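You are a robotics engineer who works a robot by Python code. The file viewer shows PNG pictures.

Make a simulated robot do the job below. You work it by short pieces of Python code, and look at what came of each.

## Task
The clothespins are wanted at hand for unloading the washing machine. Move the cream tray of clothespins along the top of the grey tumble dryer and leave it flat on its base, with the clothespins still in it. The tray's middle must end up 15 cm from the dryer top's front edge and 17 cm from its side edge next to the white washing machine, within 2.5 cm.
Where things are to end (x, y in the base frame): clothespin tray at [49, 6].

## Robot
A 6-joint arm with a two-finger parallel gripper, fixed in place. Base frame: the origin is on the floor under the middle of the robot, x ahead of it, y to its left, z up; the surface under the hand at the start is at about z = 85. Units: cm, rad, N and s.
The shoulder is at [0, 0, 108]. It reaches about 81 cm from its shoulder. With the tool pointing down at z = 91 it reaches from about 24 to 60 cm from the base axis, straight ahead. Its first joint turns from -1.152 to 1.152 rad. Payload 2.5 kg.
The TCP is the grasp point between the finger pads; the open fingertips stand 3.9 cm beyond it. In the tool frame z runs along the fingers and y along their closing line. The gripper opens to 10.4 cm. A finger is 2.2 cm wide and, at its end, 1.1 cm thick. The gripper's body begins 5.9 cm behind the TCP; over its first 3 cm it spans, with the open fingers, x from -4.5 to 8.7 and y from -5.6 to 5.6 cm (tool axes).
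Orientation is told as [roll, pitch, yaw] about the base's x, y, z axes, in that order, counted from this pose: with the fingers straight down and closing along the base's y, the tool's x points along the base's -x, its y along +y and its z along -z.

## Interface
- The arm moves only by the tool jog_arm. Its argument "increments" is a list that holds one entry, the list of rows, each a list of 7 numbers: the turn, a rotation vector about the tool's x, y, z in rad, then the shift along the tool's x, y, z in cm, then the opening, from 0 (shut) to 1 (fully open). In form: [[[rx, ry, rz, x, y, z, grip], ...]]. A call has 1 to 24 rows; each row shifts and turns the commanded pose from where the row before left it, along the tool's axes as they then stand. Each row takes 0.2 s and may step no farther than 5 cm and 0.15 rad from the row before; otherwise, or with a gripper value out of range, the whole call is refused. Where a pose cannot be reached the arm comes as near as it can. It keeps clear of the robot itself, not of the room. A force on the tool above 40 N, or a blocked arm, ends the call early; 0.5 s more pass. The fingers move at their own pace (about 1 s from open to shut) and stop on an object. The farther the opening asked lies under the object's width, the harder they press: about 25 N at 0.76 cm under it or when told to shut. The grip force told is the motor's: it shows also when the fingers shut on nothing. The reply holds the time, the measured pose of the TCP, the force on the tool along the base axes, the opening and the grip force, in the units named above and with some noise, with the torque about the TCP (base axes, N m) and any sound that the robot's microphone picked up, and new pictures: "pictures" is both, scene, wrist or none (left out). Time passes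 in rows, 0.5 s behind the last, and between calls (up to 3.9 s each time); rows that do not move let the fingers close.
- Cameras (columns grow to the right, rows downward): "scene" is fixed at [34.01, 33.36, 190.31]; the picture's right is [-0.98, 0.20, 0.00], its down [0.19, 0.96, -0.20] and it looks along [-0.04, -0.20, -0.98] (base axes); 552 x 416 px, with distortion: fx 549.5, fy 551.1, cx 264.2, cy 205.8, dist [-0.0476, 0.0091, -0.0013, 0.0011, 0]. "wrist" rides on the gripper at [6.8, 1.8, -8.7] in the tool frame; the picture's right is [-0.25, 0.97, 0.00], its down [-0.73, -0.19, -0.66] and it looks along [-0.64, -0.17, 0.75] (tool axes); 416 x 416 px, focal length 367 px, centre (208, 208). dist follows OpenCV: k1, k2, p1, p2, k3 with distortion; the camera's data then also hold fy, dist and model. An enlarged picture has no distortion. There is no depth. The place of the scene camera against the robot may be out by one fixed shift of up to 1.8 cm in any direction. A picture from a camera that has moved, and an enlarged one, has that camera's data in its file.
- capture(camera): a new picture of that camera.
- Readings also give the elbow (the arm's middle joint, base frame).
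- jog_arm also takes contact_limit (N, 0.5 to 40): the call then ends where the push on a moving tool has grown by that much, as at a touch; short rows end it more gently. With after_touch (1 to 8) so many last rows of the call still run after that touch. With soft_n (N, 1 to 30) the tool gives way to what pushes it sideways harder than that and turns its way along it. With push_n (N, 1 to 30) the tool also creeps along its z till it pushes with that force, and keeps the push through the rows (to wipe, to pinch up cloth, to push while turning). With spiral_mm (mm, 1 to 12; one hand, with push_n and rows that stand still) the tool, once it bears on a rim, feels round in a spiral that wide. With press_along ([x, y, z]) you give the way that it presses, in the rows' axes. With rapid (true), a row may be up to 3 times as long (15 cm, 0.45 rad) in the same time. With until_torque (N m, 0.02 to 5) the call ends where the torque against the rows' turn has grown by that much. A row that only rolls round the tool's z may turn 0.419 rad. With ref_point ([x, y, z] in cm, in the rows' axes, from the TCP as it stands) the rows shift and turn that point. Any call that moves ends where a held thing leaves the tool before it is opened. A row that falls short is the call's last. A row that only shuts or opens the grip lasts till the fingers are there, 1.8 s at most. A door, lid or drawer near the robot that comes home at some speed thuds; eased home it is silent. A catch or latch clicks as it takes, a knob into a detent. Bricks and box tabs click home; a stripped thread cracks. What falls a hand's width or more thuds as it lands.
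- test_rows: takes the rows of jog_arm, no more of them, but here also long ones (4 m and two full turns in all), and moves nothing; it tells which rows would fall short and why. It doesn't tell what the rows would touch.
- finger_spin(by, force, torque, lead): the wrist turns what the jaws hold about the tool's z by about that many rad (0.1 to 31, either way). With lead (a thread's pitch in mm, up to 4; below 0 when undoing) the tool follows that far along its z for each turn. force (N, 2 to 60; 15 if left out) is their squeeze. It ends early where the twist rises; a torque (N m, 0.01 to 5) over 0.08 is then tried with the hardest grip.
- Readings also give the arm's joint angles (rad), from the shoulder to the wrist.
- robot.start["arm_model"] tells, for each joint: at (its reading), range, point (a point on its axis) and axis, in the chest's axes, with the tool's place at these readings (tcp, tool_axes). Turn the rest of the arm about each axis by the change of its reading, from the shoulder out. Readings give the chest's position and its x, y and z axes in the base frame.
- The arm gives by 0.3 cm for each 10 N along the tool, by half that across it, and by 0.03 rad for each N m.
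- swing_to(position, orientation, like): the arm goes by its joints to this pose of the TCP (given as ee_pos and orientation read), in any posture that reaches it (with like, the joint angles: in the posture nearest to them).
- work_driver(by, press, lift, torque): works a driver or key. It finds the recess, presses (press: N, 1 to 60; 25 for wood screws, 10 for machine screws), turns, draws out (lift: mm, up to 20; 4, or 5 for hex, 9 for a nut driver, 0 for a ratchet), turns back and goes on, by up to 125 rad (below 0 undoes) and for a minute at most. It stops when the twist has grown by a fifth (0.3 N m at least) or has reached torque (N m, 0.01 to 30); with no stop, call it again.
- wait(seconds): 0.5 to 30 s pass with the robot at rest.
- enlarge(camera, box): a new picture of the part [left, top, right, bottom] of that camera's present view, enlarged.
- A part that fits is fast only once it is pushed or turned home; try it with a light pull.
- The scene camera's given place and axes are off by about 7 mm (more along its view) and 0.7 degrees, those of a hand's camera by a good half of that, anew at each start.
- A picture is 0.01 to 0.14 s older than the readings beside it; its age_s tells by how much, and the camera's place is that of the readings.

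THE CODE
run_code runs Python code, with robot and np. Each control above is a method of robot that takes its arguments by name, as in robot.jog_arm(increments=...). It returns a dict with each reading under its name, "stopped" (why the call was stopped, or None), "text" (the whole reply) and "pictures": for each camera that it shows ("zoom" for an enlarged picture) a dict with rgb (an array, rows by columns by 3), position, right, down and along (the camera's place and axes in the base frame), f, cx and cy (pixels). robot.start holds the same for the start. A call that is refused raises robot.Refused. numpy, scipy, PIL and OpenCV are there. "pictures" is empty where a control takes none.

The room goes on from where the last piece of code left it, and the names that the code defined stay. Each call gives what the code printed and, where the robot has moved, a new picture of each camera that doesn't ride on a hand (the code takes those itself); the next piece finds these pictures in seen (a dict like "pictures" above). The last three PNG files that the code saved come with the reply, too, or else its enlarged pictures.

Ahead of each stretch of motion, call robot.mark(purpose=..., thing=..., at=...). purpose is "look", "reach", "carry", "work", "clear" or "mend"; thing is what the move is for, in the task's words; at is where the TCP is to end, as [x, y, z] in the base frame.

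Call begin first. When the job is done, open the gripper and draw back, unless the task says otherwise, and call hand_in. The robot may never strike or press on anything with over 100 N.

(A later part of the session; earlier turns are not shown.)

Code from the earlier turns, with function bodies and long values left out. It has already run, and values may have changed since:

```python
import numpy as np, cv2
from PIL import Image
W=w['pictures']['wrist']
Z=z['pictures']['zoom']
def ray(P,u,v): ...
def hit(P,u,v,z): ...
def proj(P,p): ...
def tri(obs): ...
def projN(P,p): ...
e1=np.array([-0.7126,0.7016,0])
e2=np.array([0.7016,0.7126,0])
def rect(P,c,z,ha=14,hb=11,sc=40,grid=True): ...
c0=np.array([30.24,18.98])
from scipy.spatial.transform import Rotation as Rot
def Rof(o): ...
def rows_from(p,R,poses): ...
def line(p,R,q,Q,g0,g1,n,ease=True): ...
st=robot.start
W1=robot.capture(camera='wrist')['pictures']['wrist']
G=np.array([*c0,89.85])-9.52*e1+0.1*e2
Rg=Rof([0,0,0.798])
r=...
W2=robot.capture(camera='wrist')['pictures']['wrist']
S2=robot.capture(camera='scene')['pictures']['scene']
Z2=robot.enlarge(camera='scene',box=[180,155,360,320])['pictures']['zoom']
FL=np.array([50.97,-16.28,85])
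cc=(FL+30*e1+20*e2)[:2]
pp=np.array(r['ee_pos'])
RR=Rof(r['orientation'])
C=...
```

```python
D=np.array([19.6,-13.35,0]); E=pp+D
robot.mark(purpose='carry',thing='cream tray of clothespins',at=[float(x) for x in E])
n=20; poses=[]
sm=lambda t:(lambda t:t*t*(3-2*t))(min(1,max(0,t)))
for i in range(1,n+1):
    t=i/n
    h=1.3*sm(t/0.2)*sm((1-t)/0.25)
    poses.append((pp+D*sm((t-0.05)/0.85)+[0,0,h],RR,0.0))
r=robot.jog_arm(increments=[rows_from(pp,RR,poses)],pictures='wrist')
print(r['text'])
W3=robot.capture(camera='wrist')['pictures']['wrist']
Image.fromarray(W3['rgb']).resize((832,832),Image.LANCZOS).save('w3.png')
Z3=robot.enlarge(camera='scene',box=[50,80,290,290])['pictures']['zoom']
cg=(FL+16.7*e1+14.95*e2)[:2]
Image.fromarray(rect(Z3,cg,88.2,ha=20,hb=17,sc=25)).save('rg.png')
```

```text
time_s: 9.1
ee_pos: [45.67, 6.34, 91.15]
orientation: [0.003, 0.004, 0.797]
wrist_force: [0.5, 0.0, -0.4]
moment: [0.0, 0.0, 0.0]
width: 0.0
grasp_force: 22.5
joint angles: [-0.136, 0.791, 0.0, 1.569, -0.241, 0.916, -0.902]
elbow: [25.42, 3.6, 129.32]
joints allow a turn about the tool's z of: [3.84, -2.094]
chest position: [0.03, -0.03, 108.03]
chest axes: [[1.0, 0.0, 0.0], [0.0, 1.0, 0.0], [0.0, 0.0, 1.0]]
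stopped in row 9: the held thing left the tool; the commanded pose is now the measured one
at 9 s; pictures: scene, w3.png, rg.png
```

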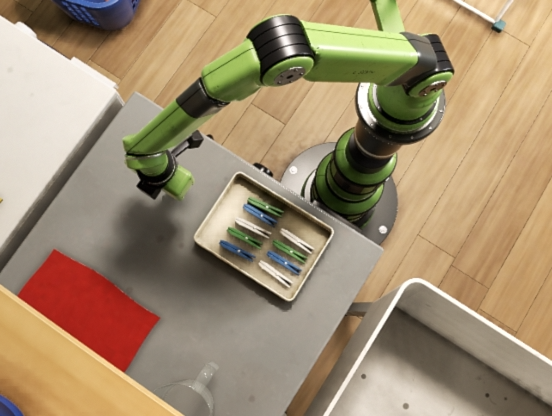

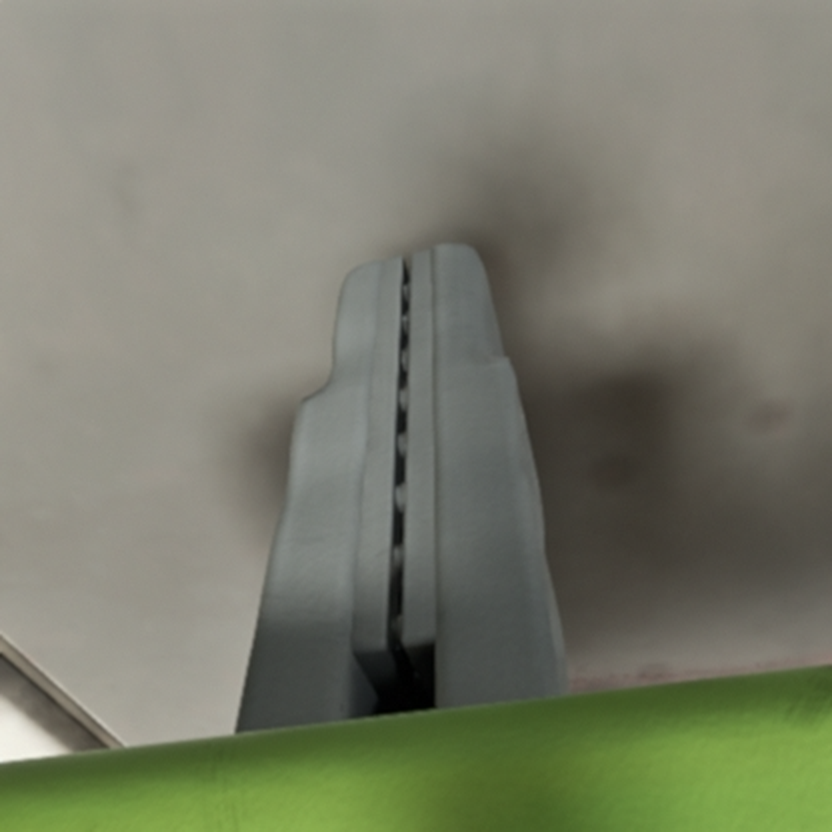

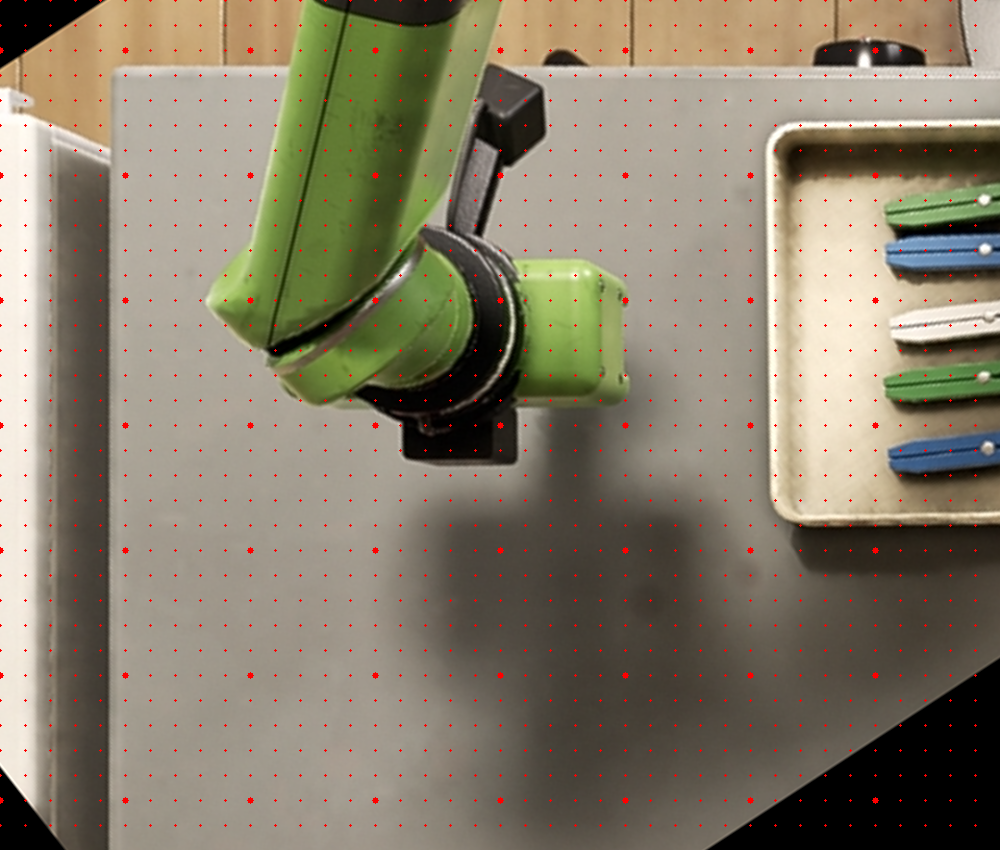

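```python
def toolpt(P,pos,R,u,v,y):
    o,d=ray(P,u/2,v/2); o=R.T@(o-pos); d=R.T@d
    return o+d*(y-o[1])/d[1]
def toolptx(P,pos,R,u,v,x):
    o,d=ray(P,u/2,v/2); o=R.T@(o-pos); d=R.T@d
    return o+d*(x-o[0])/d[0]
p0=np.array(st['ee_pos']);Rs=Rof(st['orientation'])
print('open')
for u,v,y in [(142,268,-5.2),(190,355,-5.2),(716,130,5.2),(714,240,5.2),(70,650,-5.2)]: print(toolpt(W,p0,Rs,u,v,y))
p1=np.array([36.98,12.44,96.99]);R1=Rof([0,0,.794])
print('3.33')
for u,v,y in [(308,263,-1.67),(347,357,-1.67),(228,612,-1.67),(300,708,-1.67)]: print(toolpt(W1,p1,R1,u,v,y))
for u,v,x in [(308,263,1.1),(347,357,-1.1),(514,213,1.1),(228,612,1.1),(300,708,-1.1),(583,560,1.1)]: print('x',toolptx(W1,p1,R1,u,v,x))
Z4=robot.enlarge(camera='scene',box=[180,155,360,320])['pictures']['zoom']
Image.fromarray(rect(Z4,c0,88)).save('r88.png')
z5=robot.enlarge(camera='wrist',box=[130,90,290,250])['pictures']['zoom']
Image.fromarray(z5['rgb']).resize((832,832),Image.LANCZOS).save('z5.png')
Image.fromarray(W2['rgb'][90:250,130:290]).resize((832,832),Image.LANCZOS).save('z6.png')
```

```text
open
[ 1.28 -5.2   3.81]
[-0.82 -5.2   3.75]
[1.66 5.2  2.83]
[-0.32  5.2   2.9 ]
[-0.72 -5.2  -3.22]
3.33
[ 1.56 -1.67  2.05]
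[-0.5  -1.67  2.14]
[ 1.6  -1.67 -4.7 ]
[-0.34 -1.67 -4.68]
x [ 1.1  -1.94  2.97]
x [-1.1  -1.93  3.03]
x [1.1  1.78 3.01]
x [ 1.1  -1.97 -4.32]
x [-1.1  -2.   -4.26]
x [ 1.1   1.69 -4.37]
at 9 s; pictures: r88.png, z5.png, z6.png
```

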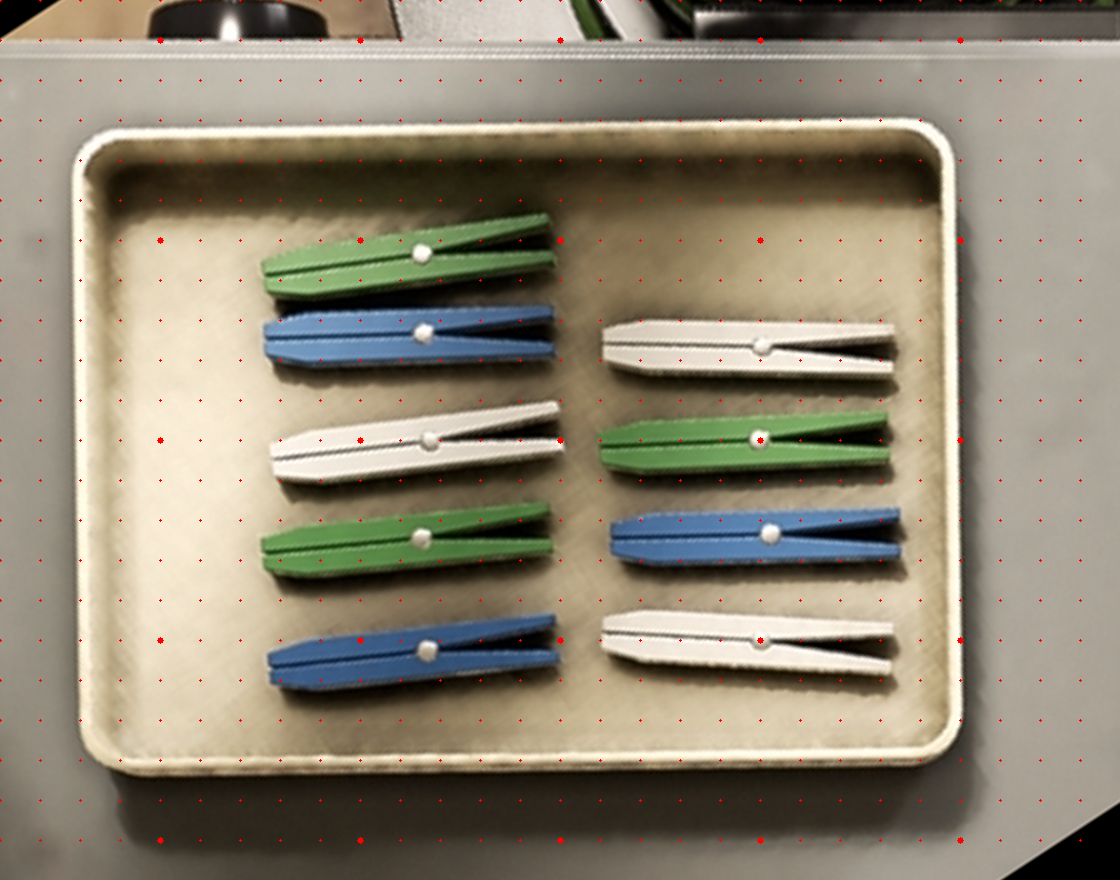

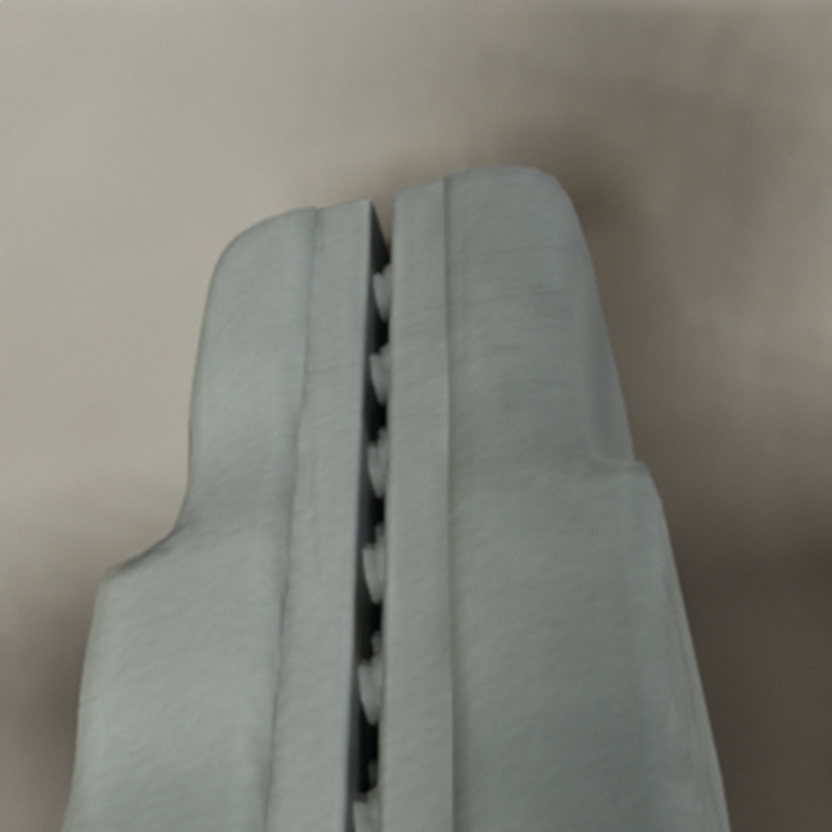

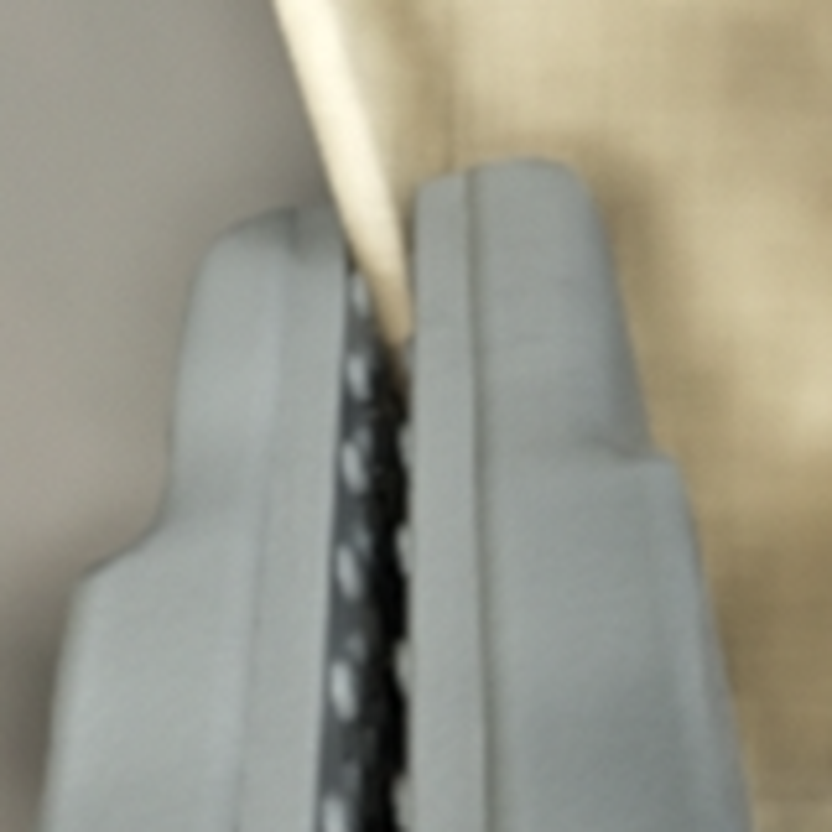

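```python
from scipy.optimize import least_squares
p3=np.array(r['ee_pos']);R3=Rof(r['orientation'])
views={'0':(W,p0,Rs),'1':(W1,p1,R1),'2':(W2,pp,RR),'3':(W3,p3,R3)}
def corr(P,R,x):
    Q=dict(P); M=R@Rot.from_rotvec(x[3:6]).as_matrix()@R.T
    Q['position']=P['position']+R@x[:3]
    for k in('right','down','along'): Q[k]=M@P[k]
    return Q
pts={'spot2':({'0':(587,133),'1':(410,403),'3':(770,415)},3),
'spot1':({'0':(554,212),'3':(615,468)},4),
'light':({'0':(418,182),'1':(176,302),'2':(105,455)},3),
'spot3':({'0':(722,298),'1':(405,607)},4),
'corner':({'0':(594,74),'1':(476,392)},3),
'wpin':({'1':(585,88),'2':(667,217)},2),
'gpin':({'1':(583,183),'2':(655,334)},2),
'gpinbase':({'1':(574,147),'2':(641,281)},2),
'bpin':({'1':(605,274),'2':(675,440)},4)}
fing=[('0',10.41,(142,268),1,-1,0),('0',10.41,(190,355),-1,-1,0),('0',10.41,(716,130),1,1,0),('0',10.41,(714,240),-1,1,0),('0',10.41,(70,650),-1,-1,1),
('1',3.33,(308,263),1,-1,0),('1',3.33,(347,357),-1,-1,0),('1',3.33,(514,213),1,1,0),('1',3.33,(228,612),1,-1,1),('1',3.33,(300,708),-1,-1,1),('1',3.33,(583,560),1,1,1),
('3',0,(402.5,257),1,-1,0),('3',0,(412.5,253.5),1,1,0)]
def res(x):
    cams={k:corr(P,R,x) for k,(P,p,R) in views.items()}
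    out=list(x[:3]/0.4)+list(x[3:6]/0.007)
    hw,dl,L,z1,z3=x[6:11]
    for k,w,uv,sx,sy,top in fing:
        _,p,R=views[k]; z={'0':3.9,'1':z1,'3':z3}[k]-top*L
        out+=list((2*proj(cams[k],p+R@[sx*hw,sy*(w/2+dl),z])-uv)/3)
    for i,(n,(o,s)) in enumerate(pts.items()):
        for k,uv in o.items(): out+=list((2*proj(cams[k],x[11+3*i:14+3*i])-uv)/s)
    return np.array(out)
x0=[0]*6+[1.05,.08,7,2.8,2.2]
for n,(o,s) in pts.items(): x0+=list(tri([(views[k][0],u/2,v/2) for k,(u,v) in o.items()])[0])
f=least_squares(res,x0); X=f.x
print(X[:3],X[3:6]*57.3,X[6:11],np.sqrt(np.mean(f.fun**2)))
for i,n in enumerate(pts): print(n,X[11+3*i:14+3*i])
for zz in (87,87.5,88,88.5):
    C=np.array([*c0,zz]); print(zz,(hit(corr(W2,RR,X),700/2,580/2,zz)-C)@e2,(hit(corr(W1,R1,X),700/2,366/2,zz)-C)@e2,(hit(corr(W,Rs,X),645/2,25/2,zz)-C)@e2)
```

```text
[-0.28  0.13  0.18] [0.69 0.04 0.24] [1.05 0.11 6.96 2.63 1.89] 0.6568948247357479
spot2 [46.1  17.27 85.03]
spot1 [49.78 15.15 84.94]
light [46.36  8.59 85.11]
spot3 [57.63 23.76 84.77]
corner [42.27 17.39 88.42]
wpin [33.96 15.14 86.9 ]
gpin [35.9  16.72 86.7 ]
gpinbase [35.46 16.23 85.82]
bpin [37.77 19.05 86.62]
87 9.985631097142695 9.156699719313812 8.40448607207365
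87.5 9.255594951675588 8.732471297852964 8.228081328804151
88 8.52555880620848 8.308242876392116 8.05167658553466
88.5 7.795522660741369 7.884014454931265 7.87527184226516
at 9 s; pictures: none, as the robot has not moved
```

```python
G2=pp-1.2*e1+0.05*e2; G2[2]=88.25
Rg2=Rof([0,0,0.807])
robot.mark(purpose='mend',thing='cream tray of clothespins',at=[float(x) for x in G2])
A=G2.copy();A[2]=92.0
n=7;poses=[]
for i in range(1,n+1):
    t=i/n; s=sm(t)
    q=p3+(A-p3)*s; q[2]=p3[2]+(A[2]-p3[2])*t+1.4*np.sin(np.pi*t)
    poses.append((q,R3@Rot.from_rotvec(Rot.from_matrix(R3.T@Rg2).as_rotvec()*s).as_matrix(),0.19))
r=robot.jog_arm(increments=[rows_from(p3,R3,poses)],pictures='wrist')
print(r['text'])
W4=r['pictures']['wrist']; p4=np.array(r['ee_pos']);R4=Rof(r['orientation'])
im=np.array(Image.fromarray(W4['rgb']).resize((832,832),Image.LANCZOS))
for b in range(-3,9):
    q=G2+b*(-Rg2[:,0]); q[2]=88.4
    cv2.circle(im,tuple(int(v) for v in 2*proj(corr(W4,R4,X),q)),3,(255,0,0),-1)
Image.fromarray(im).save('w4.png'); print(G2)
```

```text
time_s: 10.9
ee_pos: [38.25, 11.58, 92.11]
orientation: [-0.001, 0.003, 0.805]
wrist_force: [-0.2, -0.8, 0.2]
moment: [-0.02, -0.03, 0.0]
width: 2.01
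grasp_force: 0.0
joint angles: [-0.293, 0.635, 0.0, 1.869, -0.194, 0.742, -0.703]
elbow: [20.85, 6.26, 132.87]
joints allow a turn about the tool's z of: [3.665, -2.269]
chest position: [0.03, -0.03, 108.03]
chest axes: [[1.0, 0.0, 0.0], [0.0, 1.0, 0.0], [0.0, 0.0, 1.0]]
[38.07 11.46 88.25]
at 11 s; pictures: scene, w4.png
```

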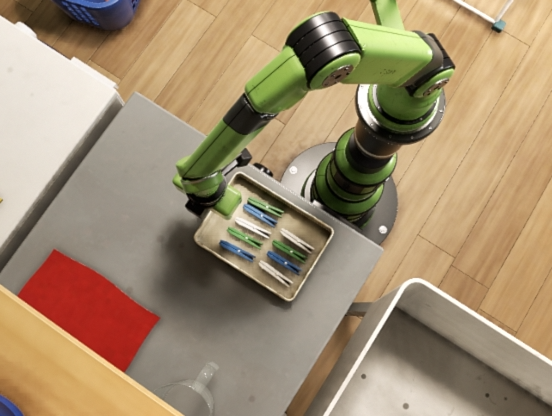

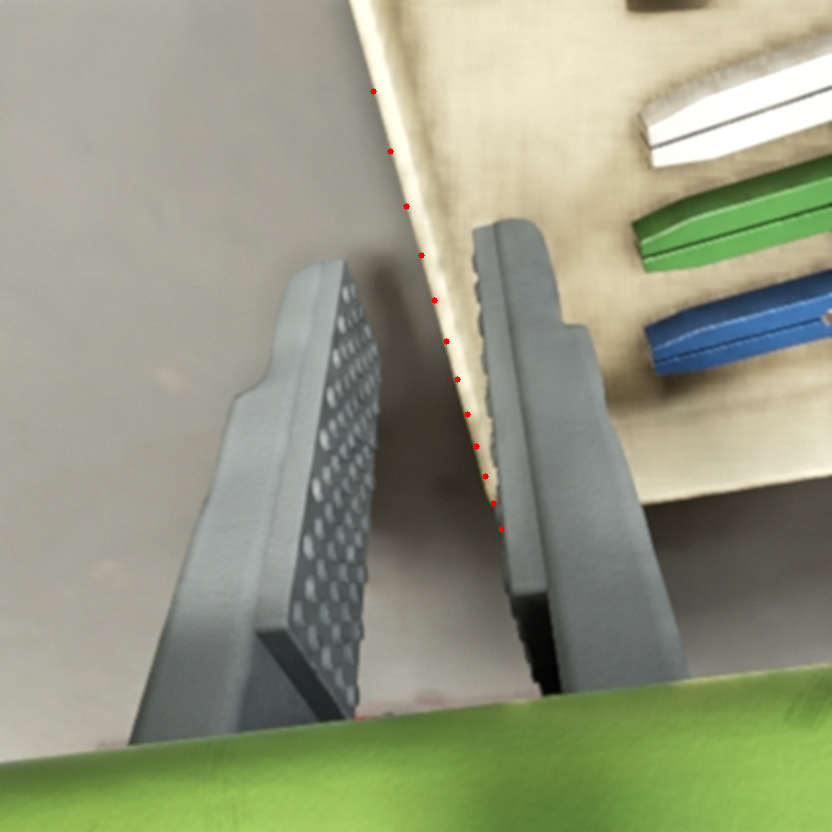

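```python
G2=G2+0.12*e1-0.1*e2; G2[2]=88.15
robot.mark(purpose='mend',thing='cream tray of clothespins',at=[float(x) for x in G2])
r=robot.jog_arm(increments=[rows_from(A,Rg2,line(A,Rg2,G2,Rg2,None,0.19,4,ease=False))],contact_limit=4)
print(r['text'])
if r['stopped'] is None:
    r=robot.jog_arm(increments=[[[0,0,0,0,0,0,0.0]]])
    print(r['text'])
W5=robot.capture(camera='wrist')['pictures']['wrist']
Image.fromarray(W5['rgb']).resize((832,832),Image.LANCZOS).save('w5.png')
Z5=robot.enlarge(camera='scene',box=[180,155,360,320])['pictures']['zoom']
Image.fromarray(rect(Z5,c0,88)).save('r88.png')
```

```text
time_s: 12.9
ee_pos: [38.16, 11.42, 88.17]
orientation: [0.001, 0.004, 0.805]
wrist_force: [0.4, -0.2, 0.3]
moment: [0.01, -0.01, 0.03]
width: 2.01
grasp_force: 0.1
joint angles: [-0.291, 0.721, 0.0, 1.892, -0.159, 0.618, -0.67]
elbow: [22.95, 7.03, 131.08]
joints allow a turn about the tool's z of: [3.665, -2.269]
chest position: [0.03, -0.03, 108.03]
chest axes: [[1.0, 0.0, 0.0], [0.0, 1.0, 0.0], [0.0, 0.0, 1.0]]
time_s: 13.7
ee_pos: [38.16, 11.41, 88.16]
orientation: [0.0, 0.002, 0.803]
wrist_force: [-0.1, 0.2, -0.4]
mean force: [-0.03, -0.29, 0.21]
moment: [-0.01, -0.07, 0.0]
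width: 0.28
grasp_force: 22.2
joint angles: [-0.291, 0.721, 0.0, 1.892, -0.159, 0.616, -0.668]
elbow: [22.95, 7.03, 131.08]
joints allow a turn about the tool's z of: [3.665, -2.269]
chest position: [0.03, -0.03, 108.03]
chest axes: [[1.0, 0.0, 0.0], [0.0, 1.0, 0.0], [0.0, 0.0, 1.0]]
at 14 s; pictures: scene, w5.png, r88.png
```

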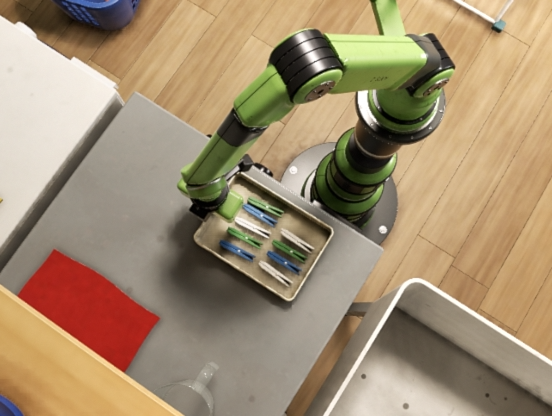

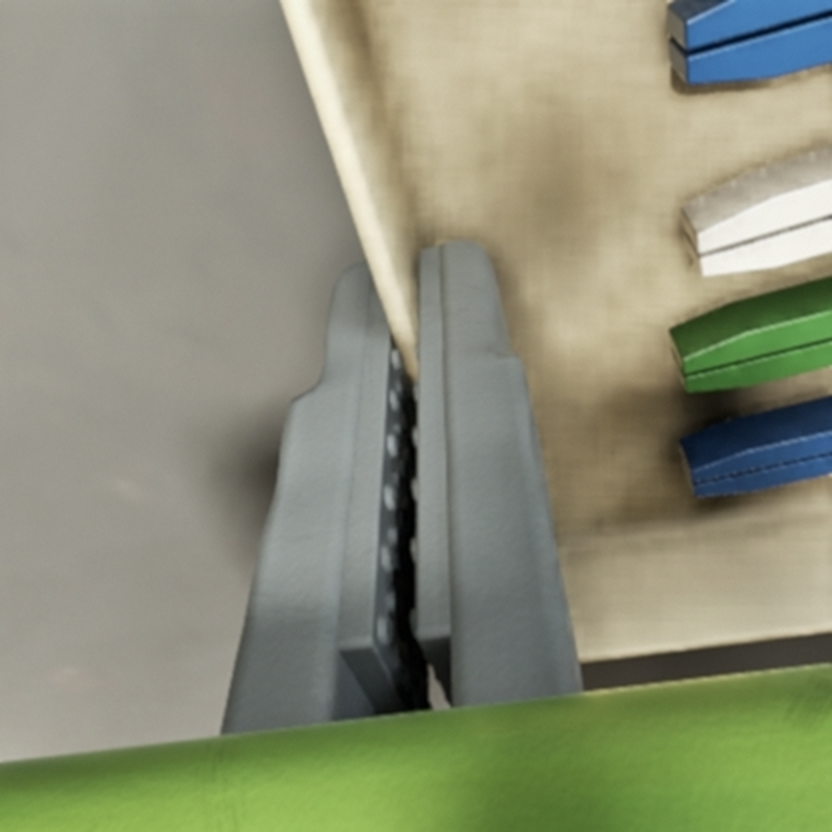

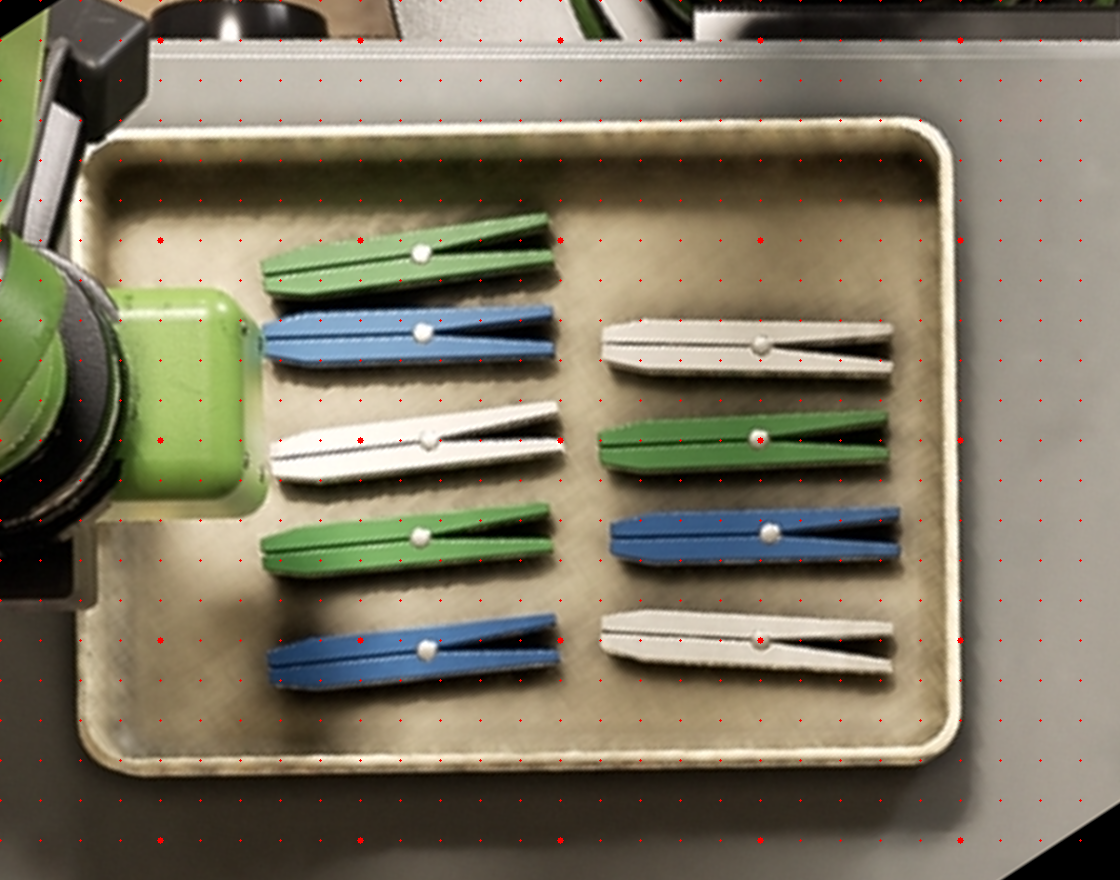

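```python
E=np.array([56.7,-1.25,G2[2]]); Re=Rof([0,0,0.797])
robot.mark(purpose='carry',thing='cream tray of clothespins',at=[float(x) for x in E])
n=20; poses=[]
for i,(q,Q,g) in enumerate(line(G2,Rg2,E,Re,None,0.0,n),1):
    t=i/n; poses.append((q+[0,0,0.2*sm(t/0.15)*sm((1-t)/0.2)],Q,g))
r=robot.jog_arm(increments=[rows_from(G2,Rg2,poses)],pictures='wrist')
print(r['text'])
W6=r['pictures']['wrist']
Image.fromarray(W6['rgb']).resize((832,832),Image.LANCZOS).save('w6.png')
Z6=robot.enlarge(camera='scene',box=[50,80,290,290])['pictures']['zoom']
Image.fromarray(rect(Z6,cg,88.4,ha=20,hb=17,sc=25)).save('rg.png')
```

```text
time_s: 18.0
ee_pos: [56.9, -1.15, 88.23]
orientation: [0.0, 0.002, 0.795]
wrist_force: [-0.4, 1.4, 1.9]
moment: [-0.03, 0.06, 0.05]
width: 0.28
grasp_force: 22.4
joint angles: [0.021, 1.173, 0.0, 0.845, -0.375, 1.328, -1.19]
elbow: [31.52, -0.57, 118.07]
joints allow a turn about the tool's z of: [4.189, -1.745]
chest position: [0.03, -0.03, 108.03]
chest axes: [[1.0, 0.0, 0.0], [0.0, 1.0, 0.0], [0.0, 0.0, 1.0]]
at 18 s; pictures: scene, w6.png, rg.png
```

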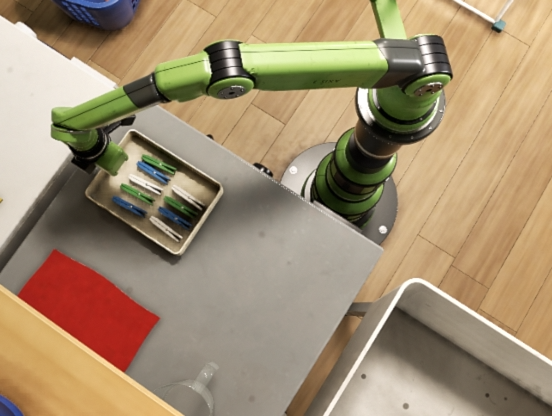

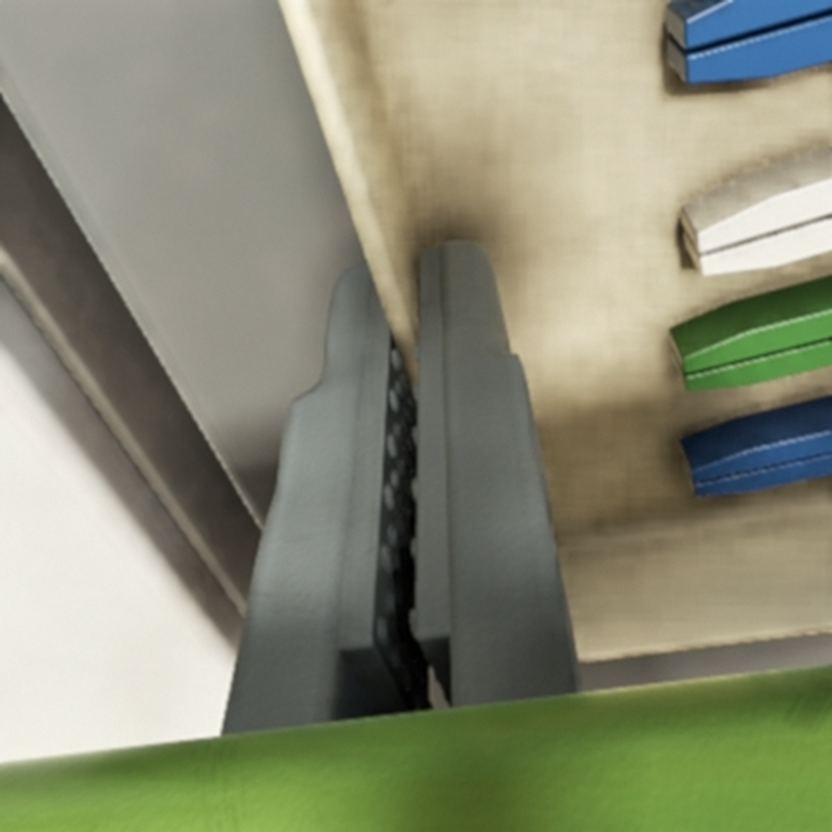

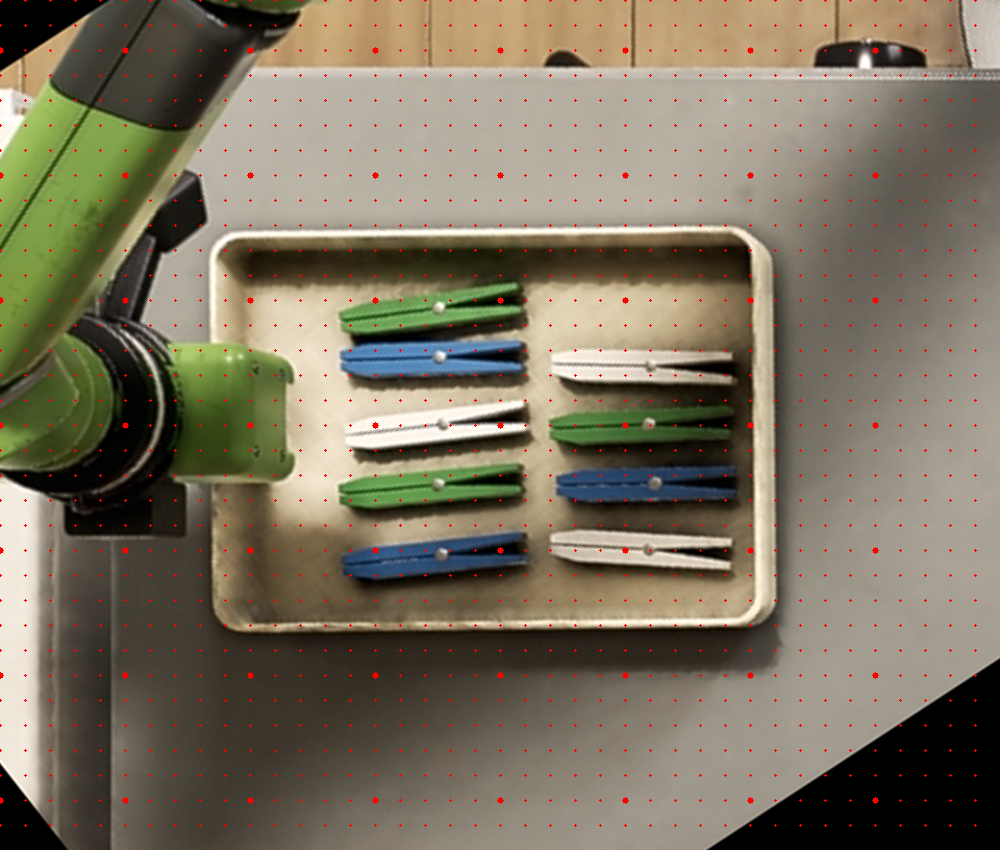

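```python
U=E+np.array([-4,0,13.0])
robot.mark(purpose='clear',thing='cream tray of clothespins',at=[float(x) for x in U])
poses=[(E,Re,0.2),(E+[0,0,0.7],Re,0.2),(E+[0,0,2.3],Re,0.2),(E+[0,0,4.6],Re,0.2),(E+[-0.6,0,7.2],Re,0.4),(E+[-1.8,0,9.7],Re,0.6),(E+[-3.1,0,11.7],Re,0.8),(U,Re,1.0)]
r=robot.jog_arm(increments=[rows_from(E,Re,poses)],pictures='wrist')
print(r['text'])
W7=robot.capture(camera='wrist')['pictures']['wrist']
Image.fromarray(W7['rgb']).resize((832,832),Image.LANCZOS).save('w7.png')
Z7=robot.enlarge(camera='scene',box=[50,80,290,290])['pictures']['zoom']
Image.fromarray(rect(Z7,cg,88.4,ha=20,hb=17,sc=25)).save('rg.png')
Image.fromarray(rect(Z7,cg,85,ha=20,hb=17,sc=25)).save('rg85.png')
```

```text
time_s: 20.5
ee_pos: [52.73, -1.34, 100.97]
orientation: [-0.001, -0.005, 0.796]
wrist_force: [1.2, -0.2, 0.3]
moment: [0.0, 0.01, 0.03]
width: 10.38
grasp_force: 0.0
joint angles: [0.024, 0.84, 0.0, 1.059, -0.424, 1.47, -1.246]
elbow: [26.28, -0.66, 127.76]
joints allow a turn about the tool's z of: [4.189, -1.745]
chest position: [0.03, -0.03, 108.03]
chest axes: [[1.0, 0.0, 0.0], [0.0, 1.0, 0.0], [0.0, 0.0, 1.0]]
at 21 s; pictures: scene, w7.png, rg.png, rg85.png
```

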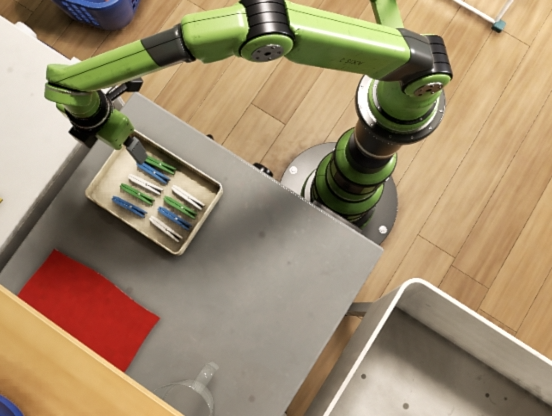

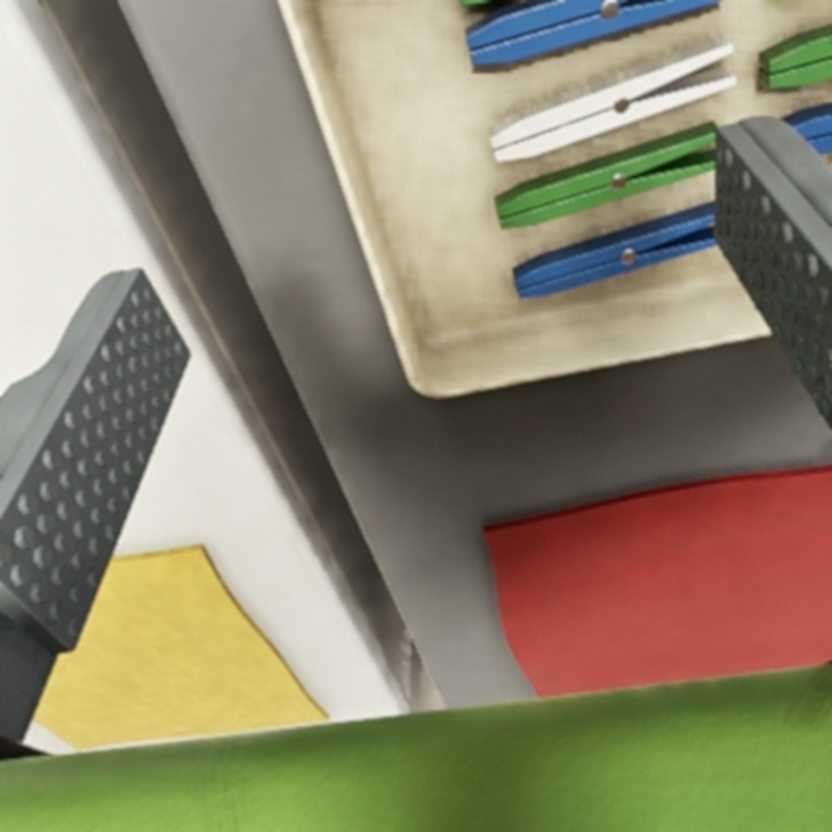

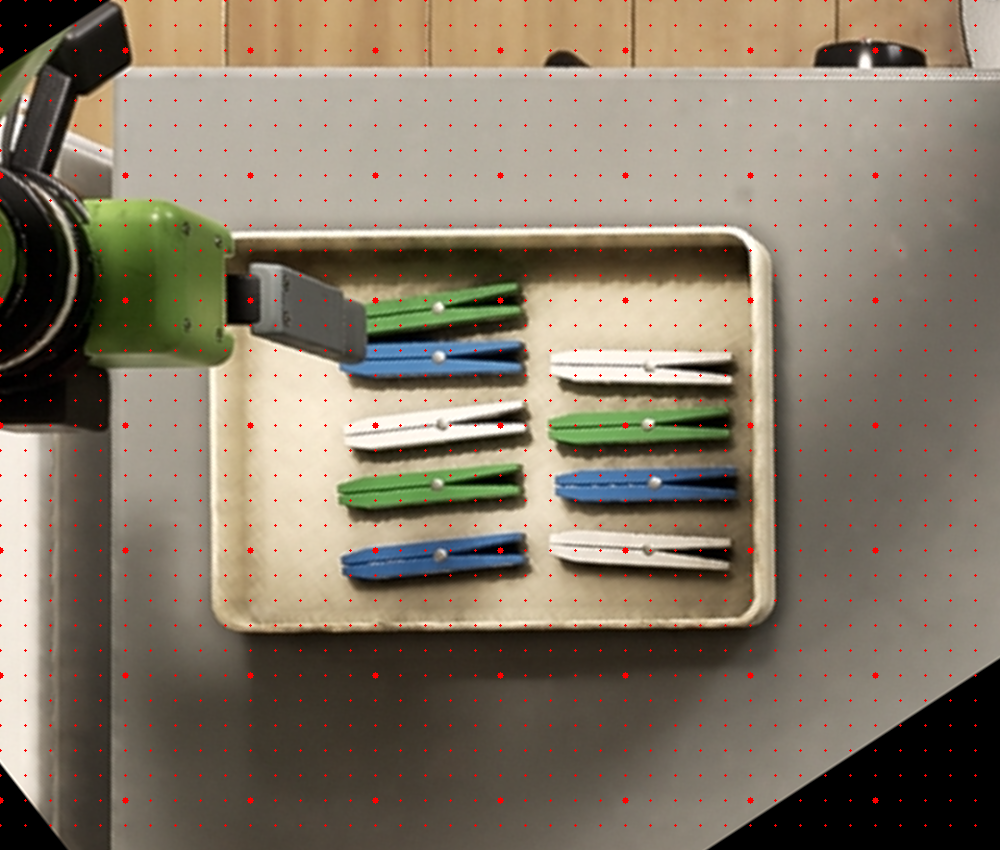

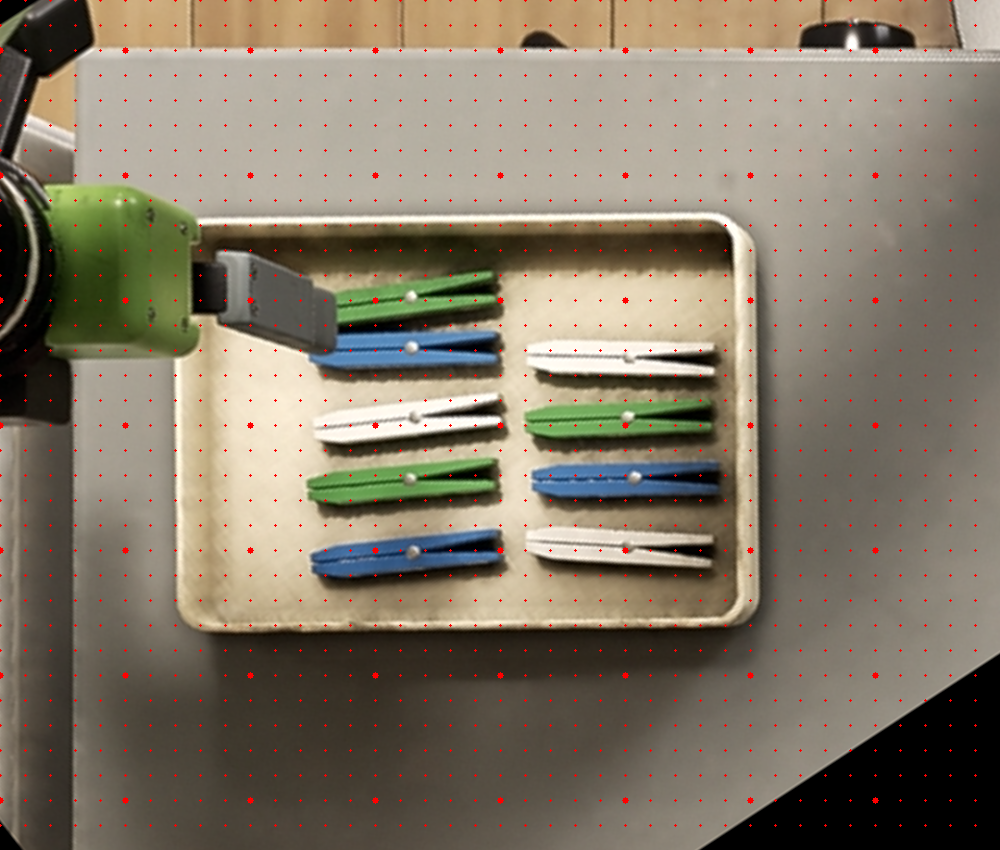

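Request:
hand_in()

```text
Handed in.
```

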